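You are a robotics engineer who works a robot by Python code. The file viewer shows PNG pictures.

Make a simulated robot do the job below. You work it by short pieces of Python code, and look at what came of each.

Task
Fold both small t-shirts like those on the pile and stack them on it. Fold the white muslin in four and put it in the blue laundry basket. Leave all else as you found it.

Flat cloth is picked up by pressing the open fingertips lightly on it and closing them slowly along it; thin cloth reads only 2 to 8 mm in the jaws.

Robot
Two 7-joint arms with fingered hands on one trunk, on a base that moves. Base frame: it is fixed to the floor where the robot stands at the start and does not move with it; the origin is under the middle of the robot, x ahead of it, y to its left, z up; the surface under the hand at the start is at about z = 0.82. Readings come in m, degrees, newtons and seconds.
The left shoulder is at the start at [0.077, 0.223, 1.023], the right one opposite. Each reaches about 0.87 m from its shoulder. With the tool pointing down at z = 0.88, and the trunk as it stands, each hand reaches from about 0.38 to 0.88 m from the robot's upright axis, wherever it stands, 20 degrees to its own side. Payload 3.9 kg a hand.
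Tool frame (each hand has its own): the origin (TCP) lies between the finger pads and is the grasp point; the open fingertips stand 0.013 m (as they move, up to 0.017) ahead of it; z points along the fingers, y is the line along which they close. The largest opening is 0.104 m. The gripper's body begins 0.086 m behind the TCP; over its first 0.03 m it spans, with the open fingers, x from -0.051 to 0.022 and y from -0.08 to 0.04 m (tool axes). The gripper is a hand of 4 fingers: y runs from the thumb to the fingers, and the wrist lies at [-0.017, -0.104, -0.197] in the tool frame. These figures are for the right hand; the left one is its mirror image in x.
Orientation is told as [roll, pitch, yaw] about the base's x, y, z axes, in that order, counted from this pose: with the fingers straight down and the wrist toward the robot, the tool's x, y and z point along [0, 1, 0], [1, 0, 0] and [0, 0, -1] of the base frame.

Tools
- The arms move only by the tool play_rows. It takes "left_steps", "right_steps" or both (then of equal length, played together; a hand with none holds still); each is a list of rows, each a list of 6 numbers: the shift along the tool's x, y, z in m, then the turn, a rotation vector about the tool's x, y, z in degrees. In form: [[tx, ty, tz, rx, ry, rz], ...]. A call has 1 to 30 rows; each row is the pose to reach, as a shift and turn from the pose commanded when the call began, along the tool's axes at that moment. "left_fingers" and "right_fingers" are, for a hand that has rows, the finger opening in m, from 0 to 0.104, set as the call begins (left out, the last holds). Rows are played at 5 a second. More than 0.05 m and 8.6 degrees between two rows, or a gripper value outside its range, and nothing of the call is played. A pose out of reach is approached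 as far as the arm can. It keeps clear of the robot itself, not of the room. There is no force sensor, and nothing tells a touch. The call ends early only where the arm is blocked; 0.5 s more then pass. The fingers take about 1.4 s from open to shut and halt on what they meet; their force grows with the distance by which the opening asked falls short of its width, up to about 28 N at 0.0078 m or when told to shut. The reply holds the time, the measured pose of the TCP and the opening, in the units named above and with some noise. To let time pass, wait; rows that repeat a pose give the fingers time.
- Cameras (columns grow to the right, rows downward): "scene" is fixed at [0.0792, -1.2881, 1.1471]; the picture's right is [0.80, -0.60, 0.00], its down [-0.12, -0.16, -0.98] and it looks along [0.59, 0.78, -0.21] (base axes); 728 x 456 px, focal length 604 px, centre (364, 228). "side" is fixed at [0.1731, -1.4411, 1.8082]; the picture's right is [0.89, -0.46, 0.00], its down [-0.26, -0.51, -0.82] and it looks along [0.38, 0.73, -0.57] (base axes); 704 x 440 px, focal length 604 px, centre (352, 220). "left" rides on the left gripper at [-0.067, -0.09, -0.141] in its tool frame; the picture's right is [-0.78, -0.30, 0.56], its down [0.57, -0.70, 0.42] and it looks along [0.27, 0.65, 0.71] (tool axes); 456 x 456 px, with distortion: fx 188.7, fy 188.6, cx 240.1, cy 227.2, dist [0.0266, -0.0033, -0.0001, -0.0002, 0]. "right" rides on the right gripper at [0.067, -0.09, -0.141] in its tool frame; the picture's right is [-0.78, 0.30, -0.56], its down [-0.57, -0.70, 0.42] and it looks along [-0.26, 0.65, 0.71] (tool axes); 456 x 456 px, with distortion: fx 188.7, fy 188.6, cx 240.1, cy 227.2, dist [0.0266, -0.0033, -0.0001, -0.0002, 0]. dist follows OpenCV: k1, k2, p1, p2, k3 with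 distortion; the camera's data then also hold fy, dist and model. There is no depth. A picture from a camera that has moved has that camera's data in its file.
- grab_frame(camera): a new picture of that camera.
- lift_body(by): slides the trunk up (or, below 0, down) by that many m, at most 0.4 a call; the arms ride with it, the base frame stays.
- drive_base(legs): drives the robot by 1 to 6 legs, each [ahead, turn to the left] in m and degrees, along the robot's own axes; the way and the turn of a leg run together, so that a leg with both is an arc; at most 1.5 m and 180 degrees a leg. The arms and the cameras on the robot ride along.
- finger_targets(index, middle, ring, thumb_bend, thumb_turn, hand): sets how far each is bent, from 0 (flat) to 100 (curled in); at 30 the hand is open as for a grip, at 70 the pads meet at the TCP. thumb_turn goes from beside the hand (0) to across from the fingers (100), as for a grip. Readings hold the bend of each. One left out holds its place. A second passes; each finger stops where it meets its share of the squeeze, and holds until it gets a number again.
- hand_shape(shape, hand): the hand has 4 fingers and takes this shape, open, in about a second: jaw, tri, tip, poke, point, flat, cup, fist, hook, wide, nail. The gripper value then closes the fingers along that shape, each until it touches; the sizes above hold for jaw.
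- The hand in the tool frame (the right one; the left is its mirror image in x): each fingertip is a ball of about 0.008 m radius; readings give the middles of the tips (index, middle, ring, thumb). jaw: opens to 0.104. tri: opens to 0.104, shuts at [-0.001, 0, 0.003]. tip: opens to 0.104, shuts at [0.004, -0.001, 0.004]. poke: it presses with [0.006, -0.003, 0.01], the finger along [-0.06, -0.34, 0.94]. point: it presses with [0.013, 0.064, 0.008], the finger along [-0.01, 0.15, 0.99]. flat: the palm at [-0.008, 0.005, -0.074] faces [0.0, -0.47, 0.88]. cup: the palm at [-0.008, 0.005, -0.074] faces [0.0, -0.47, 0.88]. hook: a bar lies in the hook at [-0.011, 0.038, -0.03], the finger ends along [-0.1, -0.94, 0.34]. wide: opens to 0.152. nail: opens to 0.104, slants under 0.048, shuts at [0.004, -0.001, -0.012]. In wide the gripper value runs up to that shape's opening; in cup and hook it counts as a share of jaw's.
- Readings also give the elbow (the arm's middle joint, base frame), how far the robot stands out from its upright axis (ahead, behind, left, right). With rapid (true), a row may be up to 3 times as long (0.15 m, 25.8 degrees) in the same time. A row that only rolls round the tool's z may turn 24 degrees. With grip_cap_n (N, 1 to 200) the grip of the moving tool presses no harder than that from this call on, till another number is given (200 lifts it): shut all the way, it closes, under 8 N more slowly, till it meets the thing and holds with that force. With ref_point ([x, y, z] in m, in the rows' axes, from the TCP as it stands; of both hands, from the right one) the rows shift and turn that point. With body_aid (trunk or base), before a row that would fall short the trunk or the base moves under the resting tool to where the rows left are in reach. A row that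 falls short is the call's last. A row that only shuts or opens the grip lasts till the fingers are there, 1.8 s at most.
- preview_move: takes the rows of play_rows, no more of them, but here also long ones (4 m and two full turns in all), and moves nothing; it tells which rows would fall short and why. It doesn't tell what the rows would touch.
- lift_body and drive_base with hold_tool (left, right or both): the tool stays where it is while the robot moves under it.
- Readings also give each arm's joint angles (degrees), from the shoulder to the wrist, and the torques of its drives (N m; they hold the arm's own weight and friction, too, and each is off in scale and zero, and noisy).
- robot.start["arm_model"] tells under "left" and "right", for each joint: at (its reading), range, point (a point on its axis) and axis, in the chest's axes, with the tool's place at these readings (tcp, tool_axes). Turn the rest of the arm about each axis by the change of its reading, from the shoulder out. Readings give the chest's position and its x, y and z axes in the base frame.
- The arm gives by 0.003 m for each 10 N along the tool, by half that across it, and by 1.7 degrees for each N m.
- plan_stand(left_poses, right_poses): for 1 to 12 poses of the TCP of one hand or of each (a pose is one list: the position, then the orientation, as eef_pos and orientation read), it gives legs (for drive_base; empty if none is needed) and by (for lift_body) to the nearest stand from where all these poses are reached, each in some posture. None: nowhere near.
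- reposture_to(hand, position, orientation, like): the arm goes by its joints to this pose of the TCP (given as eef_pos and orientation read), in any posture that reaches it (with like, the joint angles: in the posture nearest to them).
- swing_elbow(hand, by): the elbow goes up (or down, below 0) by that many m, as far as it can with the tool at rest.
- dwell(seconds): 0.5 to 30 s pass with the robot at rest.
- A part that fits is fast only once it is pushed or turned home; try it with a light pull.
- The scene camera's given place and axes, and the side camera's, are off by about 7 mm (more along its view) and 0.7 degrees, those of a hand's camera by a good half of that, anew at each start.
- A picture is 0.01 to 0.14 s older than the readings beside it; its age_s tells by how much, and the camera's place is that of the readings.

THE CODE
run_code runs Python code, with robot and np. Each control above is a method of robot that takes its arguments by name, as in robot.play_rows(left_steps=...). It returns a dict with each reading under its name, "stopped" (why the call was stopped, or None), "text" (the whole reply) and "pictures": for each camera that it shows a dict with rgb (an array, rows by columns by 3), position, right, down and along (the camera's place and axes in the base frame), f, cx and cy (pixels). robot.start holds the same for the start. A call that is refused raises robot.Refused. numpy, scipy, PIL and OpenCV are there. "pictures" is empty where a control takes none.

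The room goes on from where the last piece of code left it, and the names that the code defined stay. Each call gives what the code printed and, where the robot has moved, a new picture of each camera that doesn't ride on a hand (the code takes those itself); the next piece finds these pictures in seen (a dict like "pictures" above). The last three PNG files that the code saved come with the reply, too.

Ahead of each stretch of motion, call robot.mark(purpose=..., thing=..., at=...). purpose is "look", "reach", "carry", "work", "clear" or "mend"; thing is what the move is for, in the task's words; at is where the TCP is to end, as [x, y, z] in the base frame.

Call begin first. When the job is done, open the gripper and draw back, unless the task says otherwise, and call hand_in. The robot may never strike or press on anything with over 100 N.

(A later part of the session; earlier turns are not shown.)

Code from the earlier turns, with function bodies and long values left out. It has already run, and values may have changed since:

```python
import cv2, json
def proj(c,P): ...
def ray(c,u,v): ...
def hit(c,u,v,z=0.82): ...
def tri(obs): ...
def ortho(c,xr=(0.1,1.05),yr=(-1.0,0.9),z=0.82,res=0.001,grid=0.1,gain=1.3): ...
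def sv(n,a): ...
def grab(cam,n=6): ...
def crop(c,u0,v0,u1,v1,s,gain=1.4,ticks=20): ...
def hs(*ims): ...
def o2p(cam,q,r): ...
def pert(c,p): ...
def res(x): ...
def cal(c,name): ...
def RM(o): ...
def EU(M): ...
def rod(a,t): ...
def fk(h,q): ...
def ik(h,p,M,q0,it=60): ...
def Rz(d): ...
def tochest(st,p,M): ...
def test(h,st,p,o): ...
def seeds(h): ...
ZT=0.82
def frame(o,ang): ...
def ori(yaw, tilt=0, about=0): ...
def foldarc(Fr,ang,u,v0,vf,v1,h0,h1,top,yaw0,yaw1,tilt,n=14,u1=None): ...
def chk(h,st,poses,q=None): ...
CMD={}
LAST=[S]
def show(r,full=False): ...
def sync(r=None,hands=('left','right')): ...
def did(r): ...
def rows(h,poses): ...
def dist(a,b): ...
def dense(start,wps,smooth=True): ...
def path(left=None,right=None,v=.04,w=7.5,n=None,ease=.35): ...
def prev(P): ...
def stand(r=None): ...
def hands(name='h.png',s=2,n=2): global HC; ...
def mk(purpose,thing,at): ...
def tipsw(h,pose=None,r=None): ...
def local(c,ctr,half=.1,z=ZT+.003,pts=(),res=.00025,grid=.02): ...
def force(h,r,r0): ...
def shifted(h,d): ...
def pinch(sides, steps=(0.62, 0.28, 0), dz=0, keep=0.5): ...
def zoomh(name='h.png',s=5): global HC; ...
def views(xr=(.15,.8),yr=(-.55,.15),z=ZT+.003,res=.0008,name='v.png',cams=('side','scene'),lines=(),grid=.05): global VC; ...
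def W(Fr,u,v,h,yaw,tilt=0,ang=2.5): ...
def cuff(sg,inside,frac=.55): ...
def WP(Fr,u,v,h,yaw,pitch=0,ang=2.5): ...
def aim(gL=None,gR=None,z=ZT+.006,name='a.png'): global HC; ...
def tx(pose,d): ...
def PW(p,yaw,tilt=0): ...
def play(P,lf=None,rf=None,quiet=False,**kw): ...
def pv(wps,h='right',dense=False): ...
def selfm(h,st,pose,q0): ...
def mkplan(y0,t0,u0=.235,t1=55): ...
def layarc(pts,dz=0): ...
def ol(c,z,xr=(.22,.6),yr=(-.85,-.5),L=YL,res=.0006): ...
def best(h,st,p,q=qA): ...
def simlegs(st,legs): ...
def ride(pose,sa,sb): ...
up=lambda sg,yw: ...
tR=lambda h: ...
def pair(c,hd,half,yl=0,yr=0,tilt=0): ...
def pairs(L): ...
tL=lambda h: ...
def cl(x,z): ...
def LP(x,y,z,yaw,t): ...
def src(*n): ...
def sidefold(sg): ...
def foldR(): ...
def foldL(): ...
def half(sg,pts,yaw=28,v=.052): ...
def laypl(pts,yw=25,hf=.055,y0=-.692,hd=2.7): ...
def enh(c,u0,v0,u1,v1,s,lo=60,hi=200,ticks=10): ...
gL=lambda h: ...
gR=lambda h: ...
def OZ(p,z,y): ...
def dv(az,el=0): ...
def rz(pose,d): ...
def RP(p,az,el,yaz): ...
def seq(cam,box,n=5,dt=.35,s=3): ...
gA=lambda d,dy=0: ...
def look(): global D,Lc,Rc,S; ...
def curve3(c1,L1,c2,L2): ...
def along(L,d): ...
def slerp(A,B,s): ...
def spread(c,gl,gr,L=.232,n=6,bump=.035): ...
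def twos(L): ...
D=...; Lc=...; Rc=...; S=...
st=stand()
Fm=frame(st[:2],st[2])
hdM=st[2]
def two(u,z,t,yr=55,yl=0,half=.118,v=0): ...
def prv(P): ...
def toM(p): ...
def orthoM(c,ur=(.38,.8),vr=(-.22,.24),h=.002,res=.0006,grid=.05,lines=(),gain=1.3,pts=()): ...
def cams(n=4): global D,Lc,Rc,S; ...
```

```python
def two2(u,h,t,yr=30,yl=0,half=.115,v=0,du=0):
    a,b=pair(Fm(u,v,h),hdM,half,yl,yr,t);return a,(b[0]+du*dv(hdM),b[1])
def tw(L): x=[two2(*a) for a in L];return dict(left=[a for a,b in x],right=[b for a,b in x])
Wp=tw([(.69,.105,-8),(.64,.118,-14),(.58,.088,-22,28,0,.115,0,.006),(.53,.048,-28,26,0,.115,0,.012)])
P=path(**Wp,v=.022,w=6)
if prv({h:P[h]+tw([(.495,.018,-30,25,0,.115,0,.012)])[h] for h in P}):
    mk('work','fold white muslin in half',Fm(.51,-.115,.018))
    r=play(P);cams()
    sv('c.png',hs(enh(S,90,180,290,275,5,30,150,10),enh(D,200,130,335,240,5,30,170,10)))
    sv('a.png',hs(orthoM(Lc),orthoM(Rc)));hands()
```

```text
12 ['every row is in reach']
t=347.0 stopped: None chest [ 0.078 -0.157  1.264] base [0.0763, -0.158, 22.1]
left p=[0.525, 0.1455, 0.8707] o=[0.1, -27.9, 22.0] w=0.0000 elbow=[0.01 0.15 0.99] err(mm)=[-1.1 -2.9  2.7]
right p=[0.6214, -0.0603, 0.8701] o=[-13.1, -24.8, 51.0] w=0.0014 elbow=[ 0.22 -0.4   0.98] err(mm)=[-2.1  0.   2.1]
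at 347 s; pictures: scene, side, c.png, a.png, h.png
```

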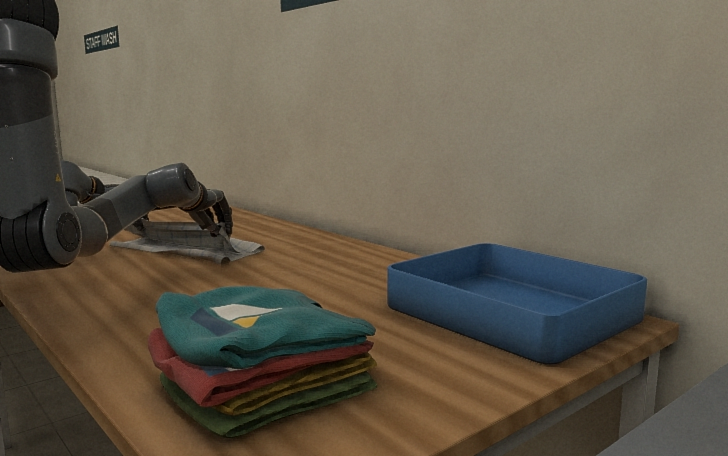

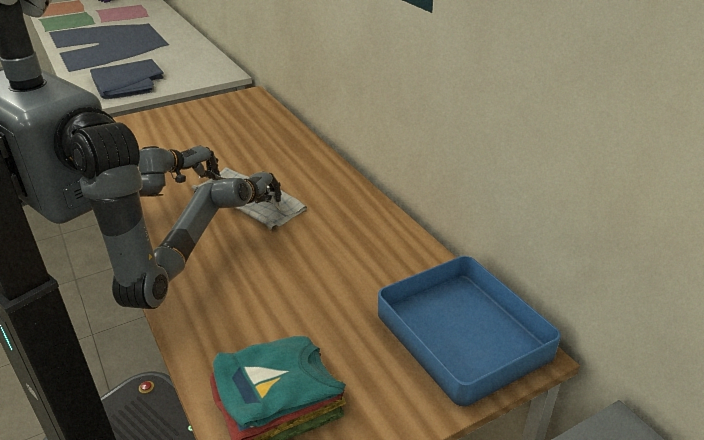

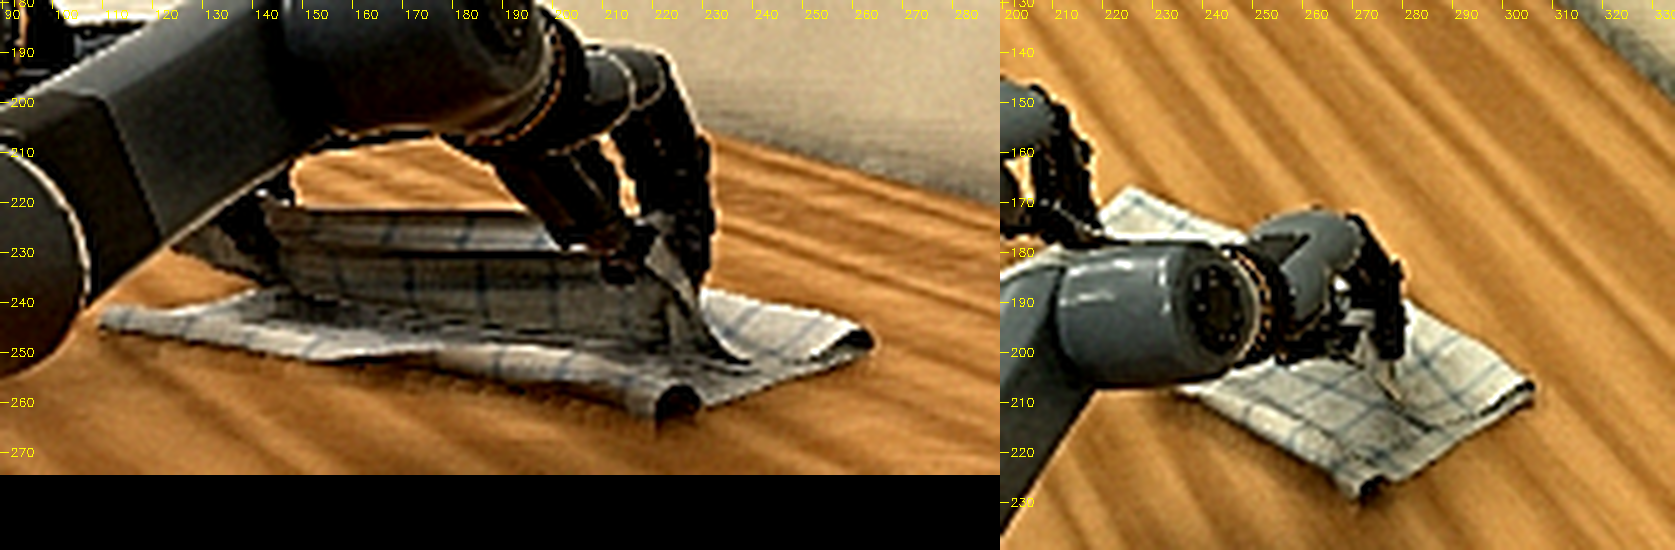

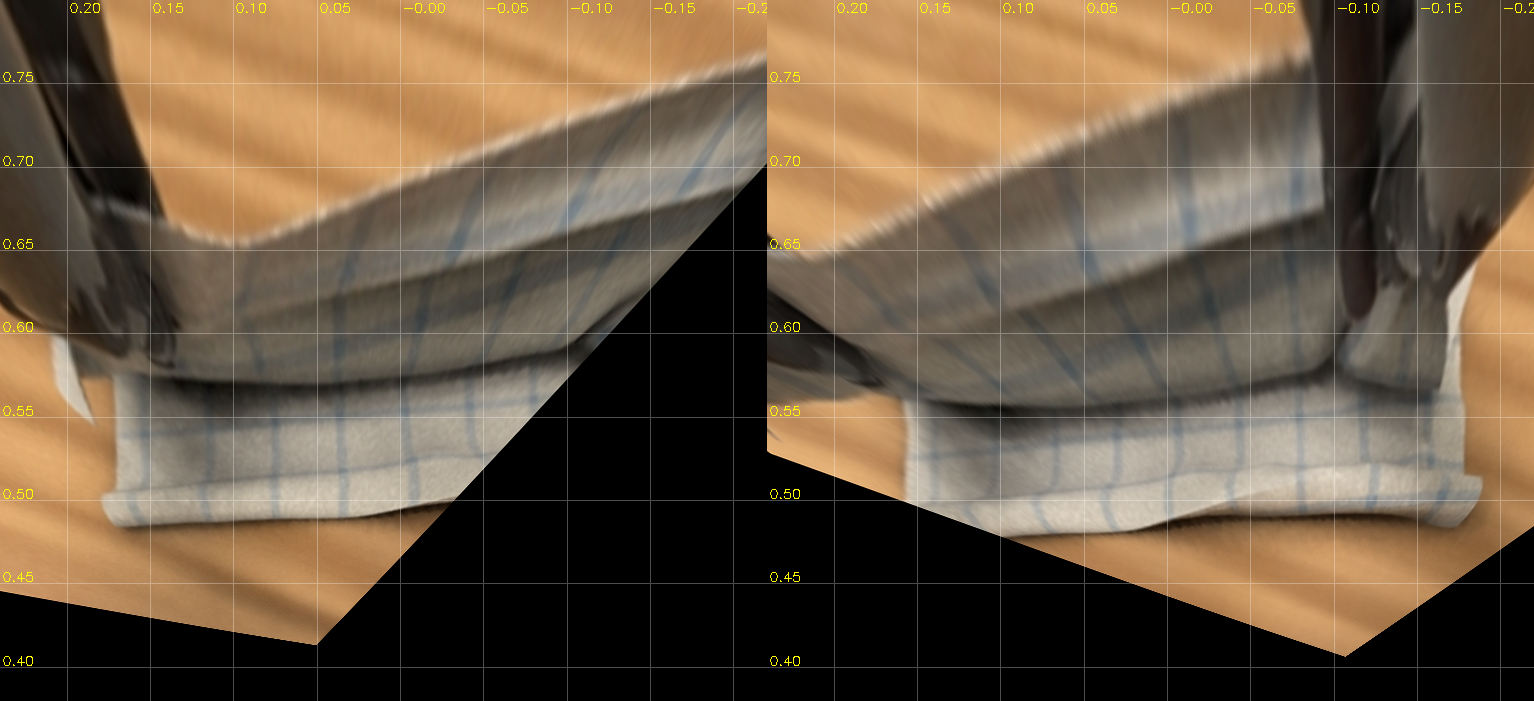

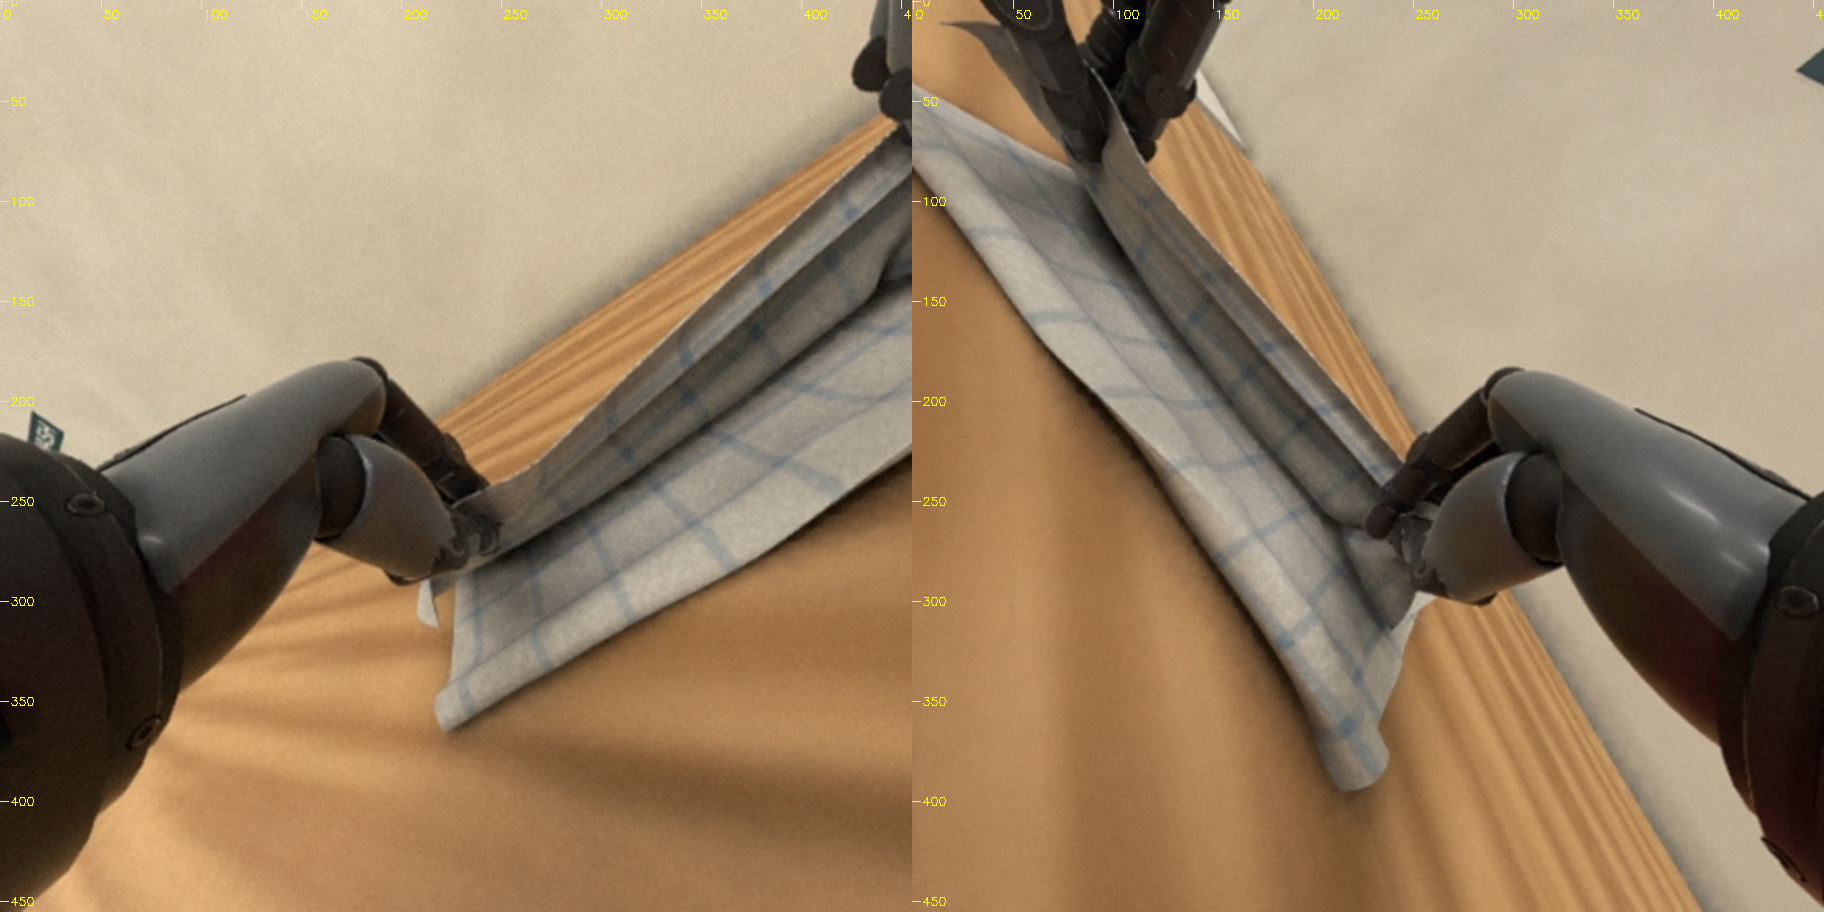

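```python
Wp=tw([(.505,.028,-30,25,0,.116,0,.013),(.494,.017,-30,25,0,.116,0,.015)])
r=play(path(**Wp,v=.012),quiet=True)
mk('clear','let go of white muslin',Fm(.47,-.12,.06))
def sh(h,d=(0,0,0),w=(0,0,0)):
    p,M=CMD[h];return (p+M@np.array(d)+Rz(hdM)@np.array(w),M)
P={h:[sh(h,(0,.004,0)),sh(h,(0,.009,0),(0,0,.001)),sh(h,(0,.011,0),(-.003,0,.002))] for h in('left','right')}
r=play(P,lf=.028,rf=.028);cams()
sv('c.png',hs(enh(S,90,180,290,275,5,30,150,10),enh(D,200,130,335,240,5,30,170,10)))
sv('a.png',hs(enh(Lc,170,200,330,380,5,30,190,20),enh(Rc,160,200,320,380,5,20,190,20)))
```

```text
t=349.3 stopped: None chest [ 0.078 -0.157  1.264] base [0.0763, -0.158, 22.1]
left p=[0.4973, 0.1377, 0.8458] o=[0.1, -29.9, 22.1] w=0.0295 elbow=[-0.02  0.13  0.99] err(mm)=[-1.1 -0.5  1.3]
right p=[0.5962, -0.069, 0.8453] o=[-13.8, -26.8, 50.1] w=0.0291 elbow=[ 0.19 -0.41  0.98] err(mm)=[-0.6 -1.8  1.3]
at 349 s; pictures: scene, side, c.png, a.png
```

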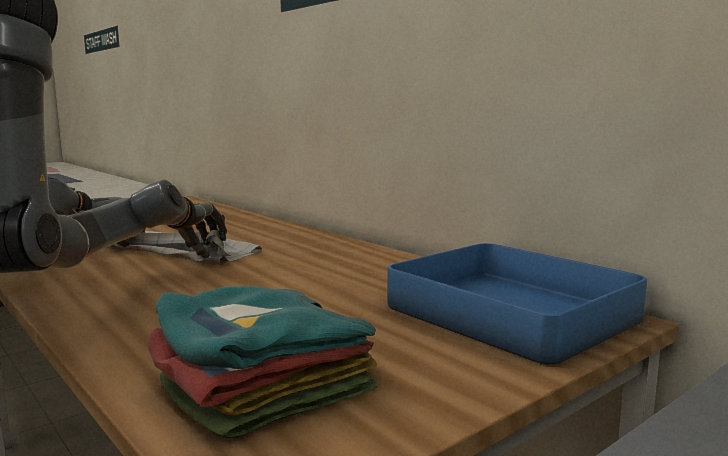

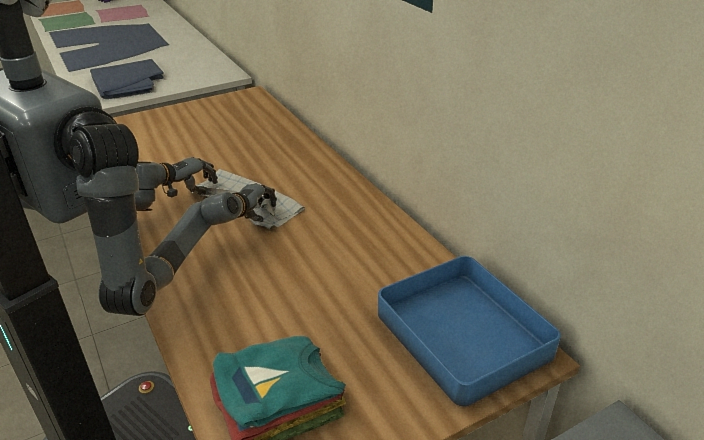

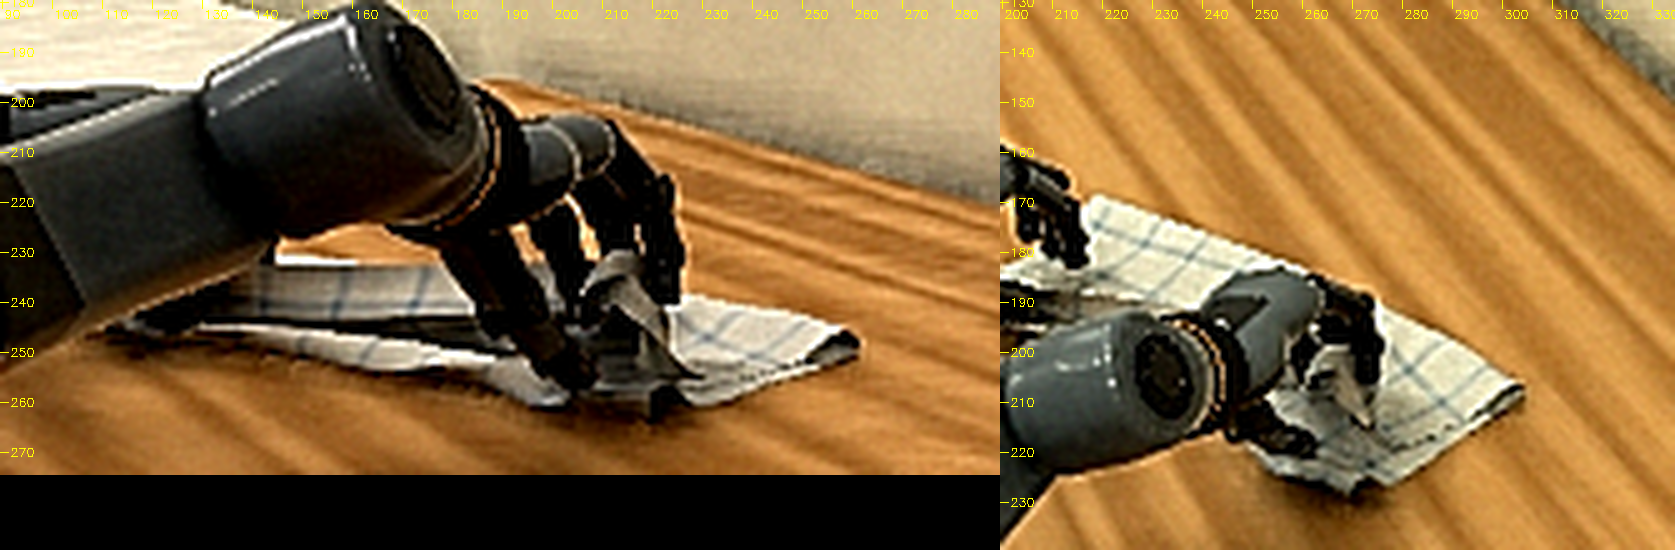

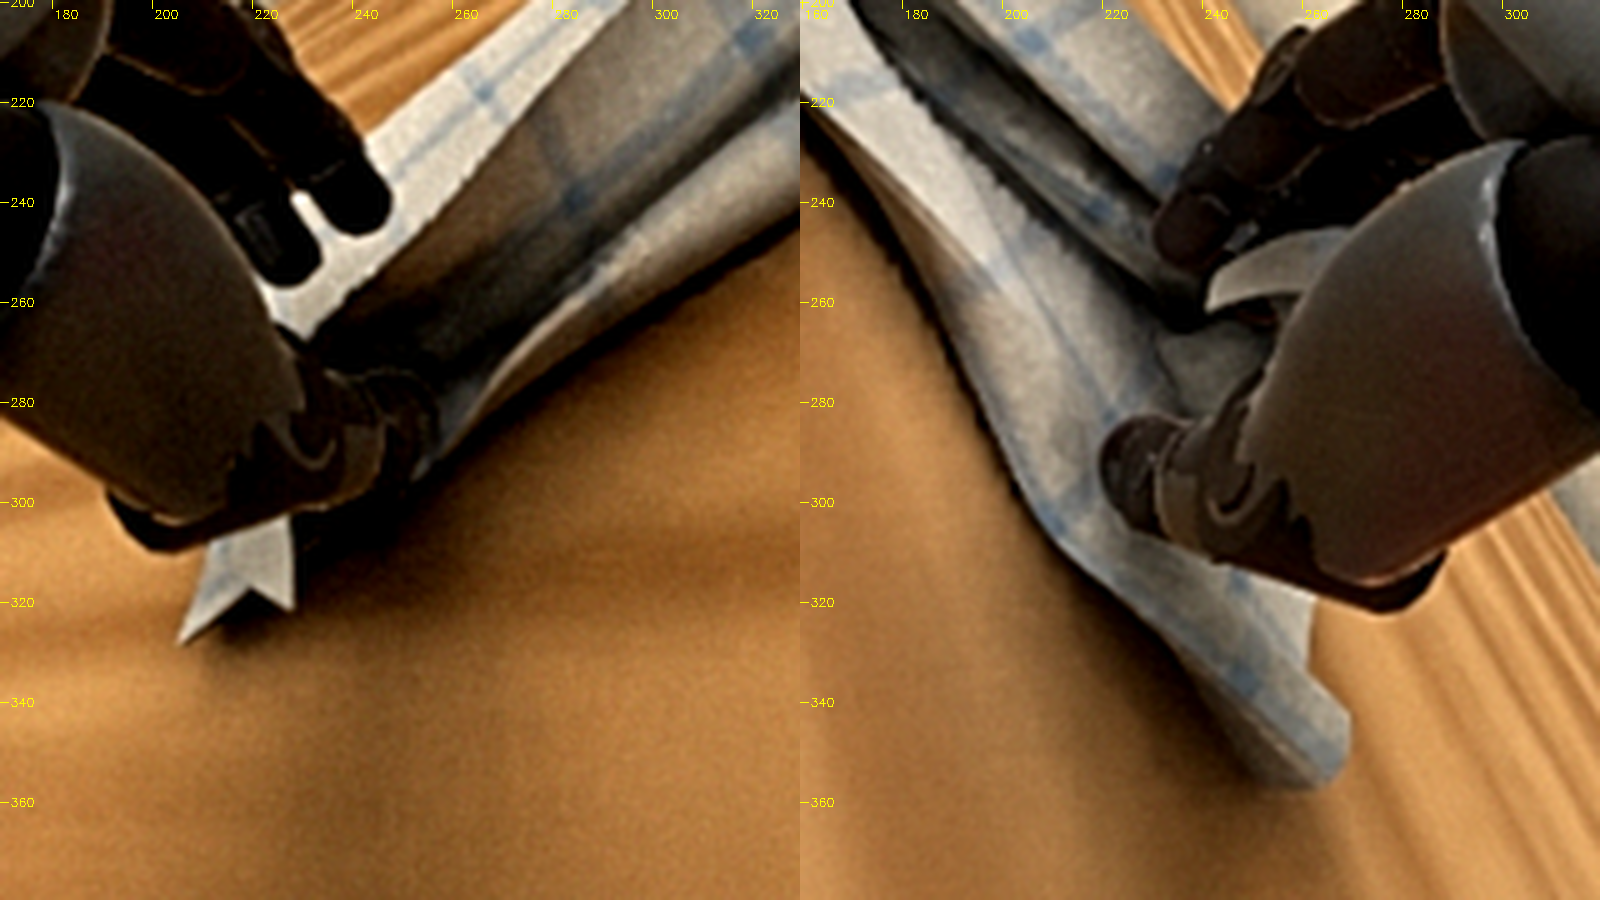

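```python
L=[sh('left',w=(-.016,0,.003)),sh('left',w=(-.026,.003,.025)),two2(.48,.10,-12,v=.01)[0]]
R=[sh('right',w=(-.005,0,.018)),sh('right',w=(-.012,0,.045)),two2(.49,.10,-12,10,v=-.01)[1]]
P=path(left=L,right=R,v=.014,w=5)
if prv(P):
    r=play(P,lf=.036,rf=.036);cams()
    sv('c.png',hs(enh(S,90,180,290,275,5,30,150,10),enh(D,180,130,335,240,5,30,170,10)))
    sv('a.png',hs(orthoM(Lc,(.42,.72)),orthoM(Rc,(.42,.72))));hands()
```

```text
9 ['every row is in reach']
t=351.8 stopped: None chest [ 0.078 -0.157  1.264] base [0.0763, -0.158, 22.1]
left p=[0.475, 0.1378, 0.9211] o=[0.0, -12.1, 21.7] w=0.0348 elbow=[0.01 0.16 0.99] err(mm)=[-1.  -1.1  1.1]
right p=[0.5783, -0.0905, 0.9219] o=[-2.0, -11.7, 32.2] w=0.0360 elbow=[ 0.22 -0.4   0.98] err(mm)=[-0.8 -1.4  1.9]
at 352 s; pictures: scene, side, c.png, a.png, h.png
```

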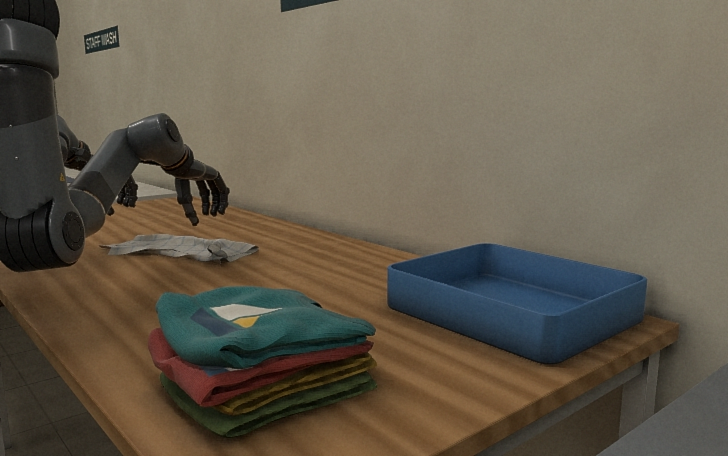

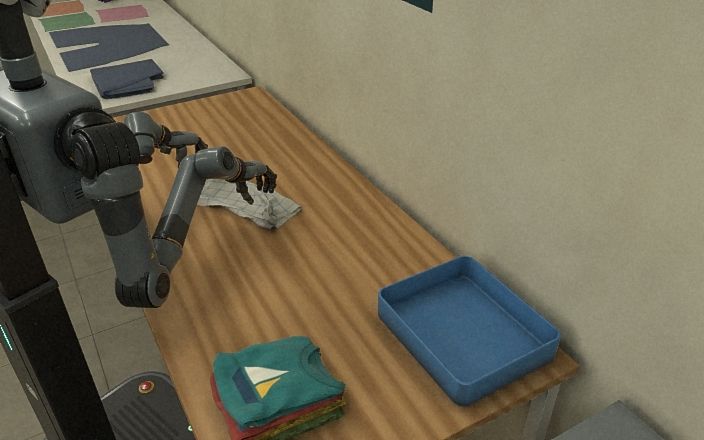

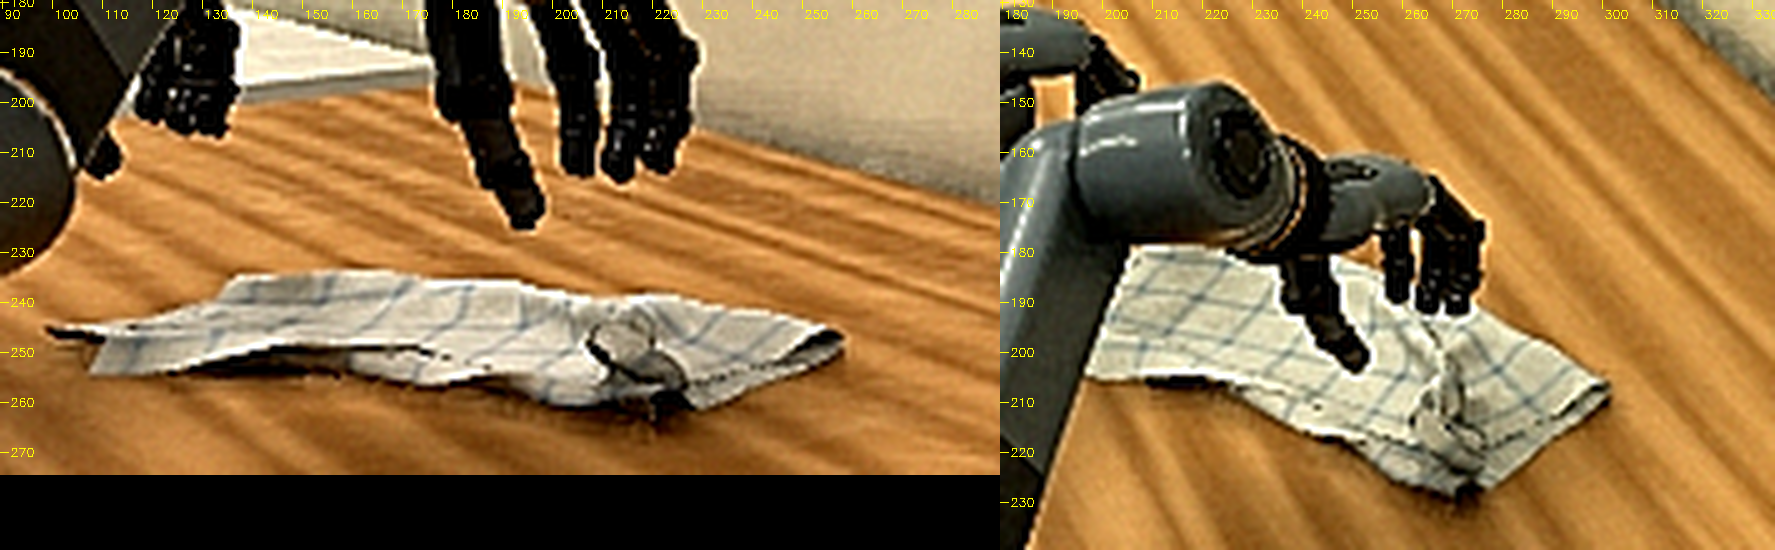

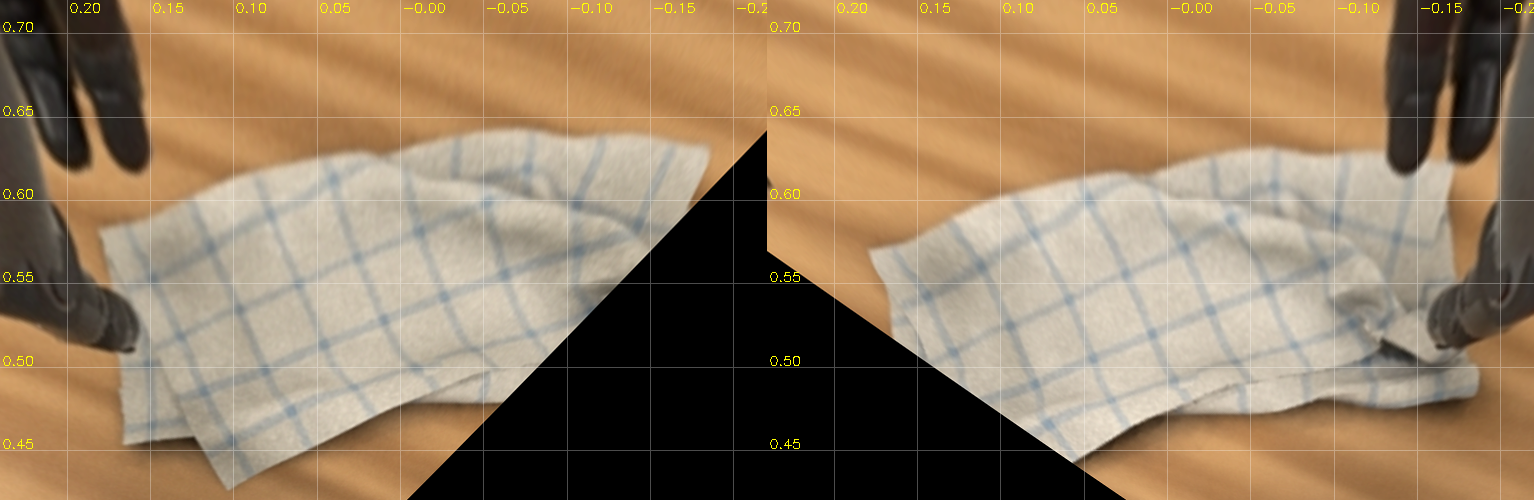

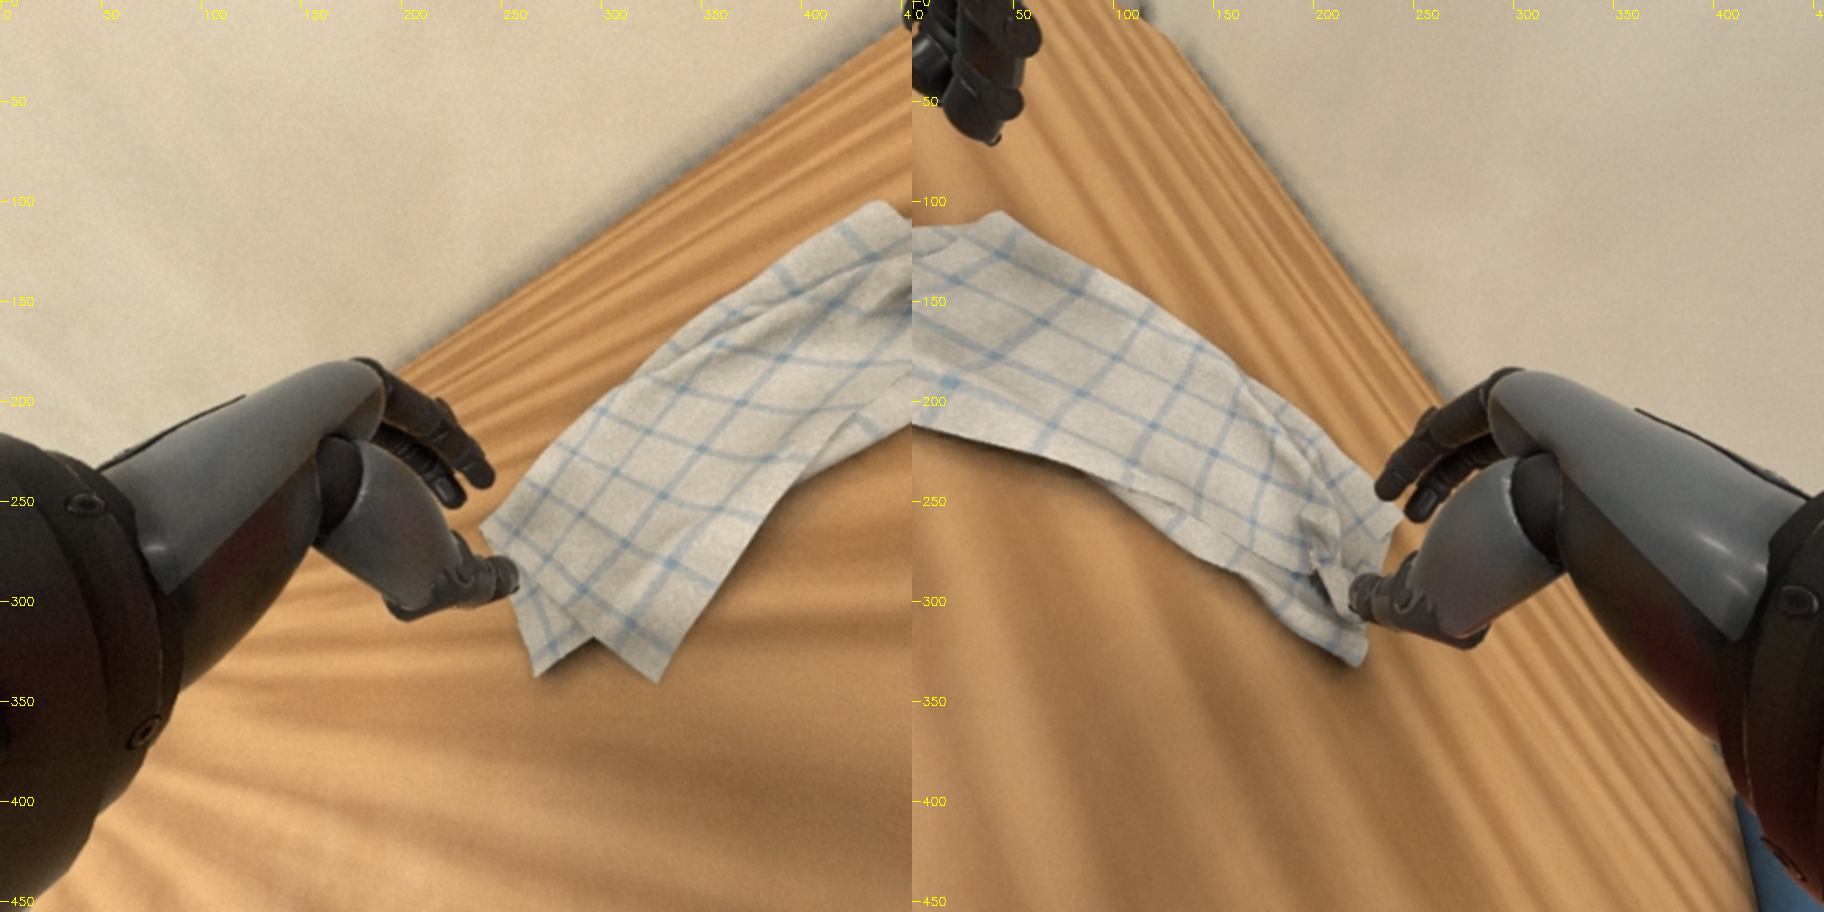

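```python
cams(10)
sv('c.png',hs(enh(S,185,228,265,272,11,30,150,5),enh(D,240,185,305,235,12,30,170,5)))
sv('a.png',enh(Rc,150,200,260,345,8,60,200,10))
```

```text
at 352 s; pictures: c.png, a.png
```

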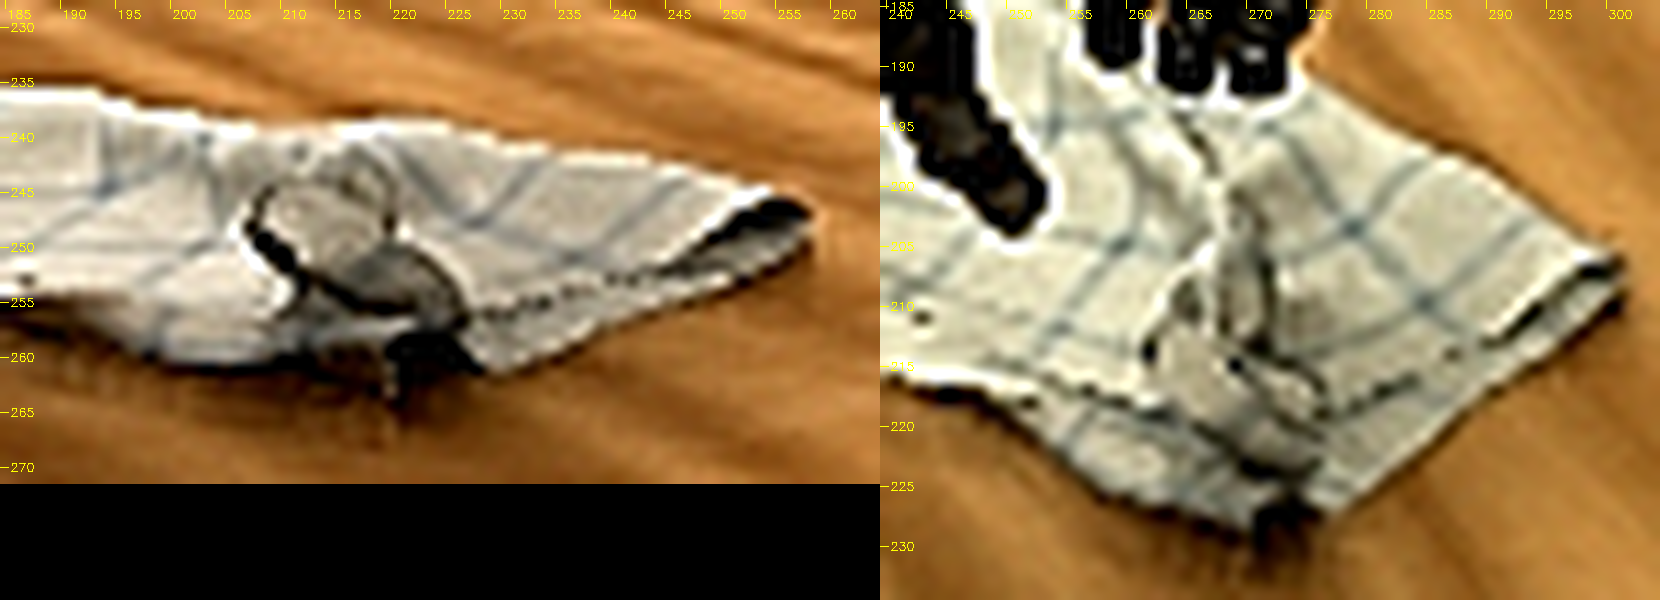

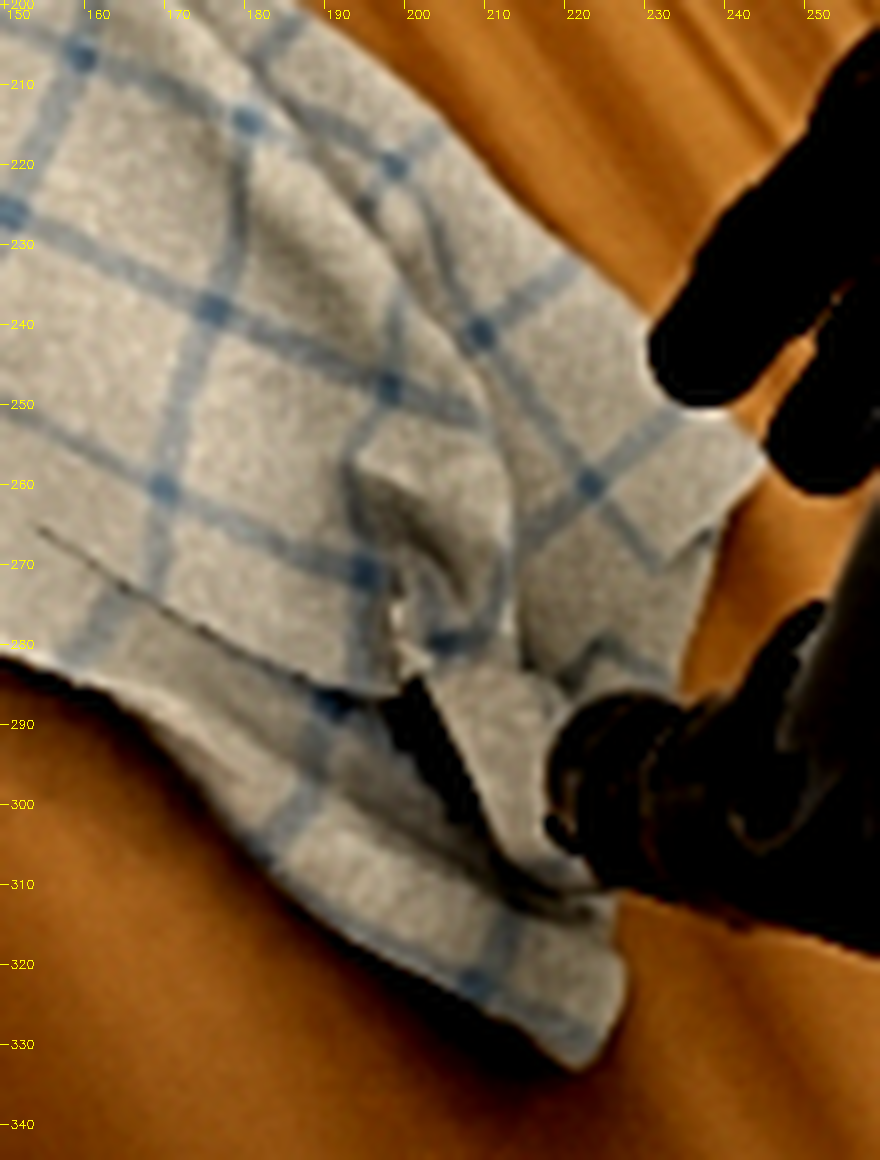

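```python
def T(n,*o):
    p,e=tri(o);print(n,toM(p),np.round(np.array(e)*1000,1));return p
T('peak',(Rc,199.5,281),(S,207,248),(D,261.5,213))
T('kink',(Rc,212,309),(S,216,255.5),(D,270,223))
T('corner',(Rc,224,312),(S,226,257),(D,276,223))
T('far',(Rc,214,283),(S,220,249),(D,268,214))
T('far2',(Rc,221,286),(S,224,253),(D,276,217.5))
T('hump',(Rc,227,321),(S,224,257.5),(D,273,226))
T('foldR',(Rc,245,257),(S,257,246),(D,300,206))
T('x8',(Rc,223,260),(S,239,251),(D,285,210))
T('x7',(Rc,209.5,241),(S,226.5,248),(D,279,203.5))
T('hem7',(Rc,194,286),(S,205,256),(D,258,218))
T('A',(Lc,328,341),(S,107.5,254.5))
T('D',(Lc,267,339),(S,99,244.5))
T('foldL',(Lc,239,263),(S,135,236))
sv('a.png',hs(enh(Lc,225,200,400,355,5,60,200,10),enh(S,92,225,192,265,8,30,150,10)))
```

```text
peak [ 0.505 -0.119  0.024] [2.  0.8 1.2]
kink [ 0.496 -0.156  0.012] [3.5 3.3 4.7]
corner [ 0.506 -0.173  0.011] [4.2 0.5 4.1]
far [ 0.518 -0.138  0.022] [1.8 4.9 3.7]
far2 [ 0.528 -0.151  0.012] [0.  2.7 2.7]
hump [ 0.493 -0.179  0.014] [0.5 0.2 0.3]
foldR [ 0.612 -0.167  0.013] [2.5 1.5 1.9]
x8 [ 0.58  -0.138  0.003] [3.  3.6 1.9]
x7 [ 0.588 -0.1    0.005] [1.8 1.3 2.5]
hem7 [ 0.498 -0.118  0.011] [3.2 2.7 4. ]
A [ 0.426  0.104 -0.   ] [1. 1.]
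D [0.448 0.162 0.011] [0.7 0.7]
foldL [0.566 0.177 0.01 ] [5.4 5.4]
at 352 s; pictures: a.png
```

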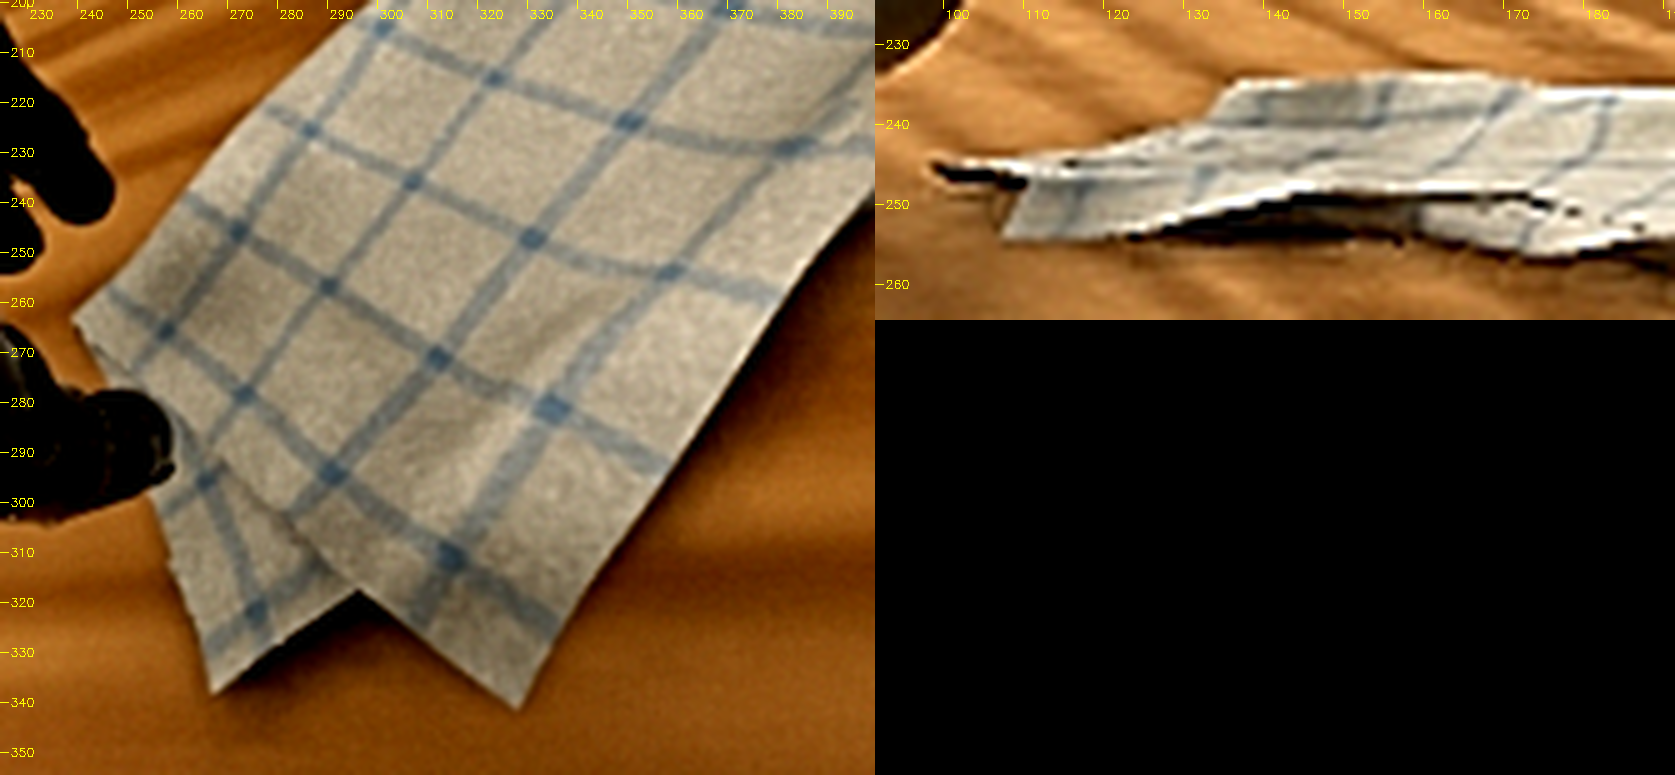

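```python
sv('a.png',hs(enh(Lc,300,190,456,350,5,60,200,10),enh(Rc,0,190,190,350,5,60,200,10)))
sv('b.png',enh(S,95,235,235,270,12,20,150,5))
hemS=[(107.5,254.3),(122,253.8),(133,251.5),(145,249),(160,249),(172,249.5),(181,252),(190,254),(205,256)]
hemL=[(328,341),(339,321),(358,294),(379,263),(393,243),(405,229),(425,207)]
for p,e in curve3(Lc,hemL,S,hemS): print(toM(p),e)
hemR=[(0,211.5),(30,218),(60,225),(90,236),(110,243),(130,252),(153,265),(175,278),(194,286)]
for p,e in curve3(Rc,hemR,S,hemS): print(toM(p),e)
```

```text
[0.427 0.103 0.   ] 0.0003
[0.438 0.085 0.001] 0.0002
[0.449 0.055 0.007] 0.0001
[0.462 0.021 0.015] 0.0002
[ 0.472 -0.     0.015] 0.0001
[ 0.48  -0.017  0.015] 0.0001
[ 0.491 -0.047  0.012] 0.0001
[0.44  0.054 0.007] 0.0002
[0.449 0.037 0.012] 0.0001
[0.457 0.019 0.016] 0.0001
[ 0.466 -0.004  0.017] 0.0002
[ 0.473 -0.02   0.017] 0.0002
[ 0.479 -0.04   0.018] 0.0001
[ 0.487 -0.065  0.012] 0.0001
[ 0.495 -0.094  0.009] 0.0001
[ 0.501 -0.119  0.009] 0.0017
at 352 s; pictures: a.png, b.png
```

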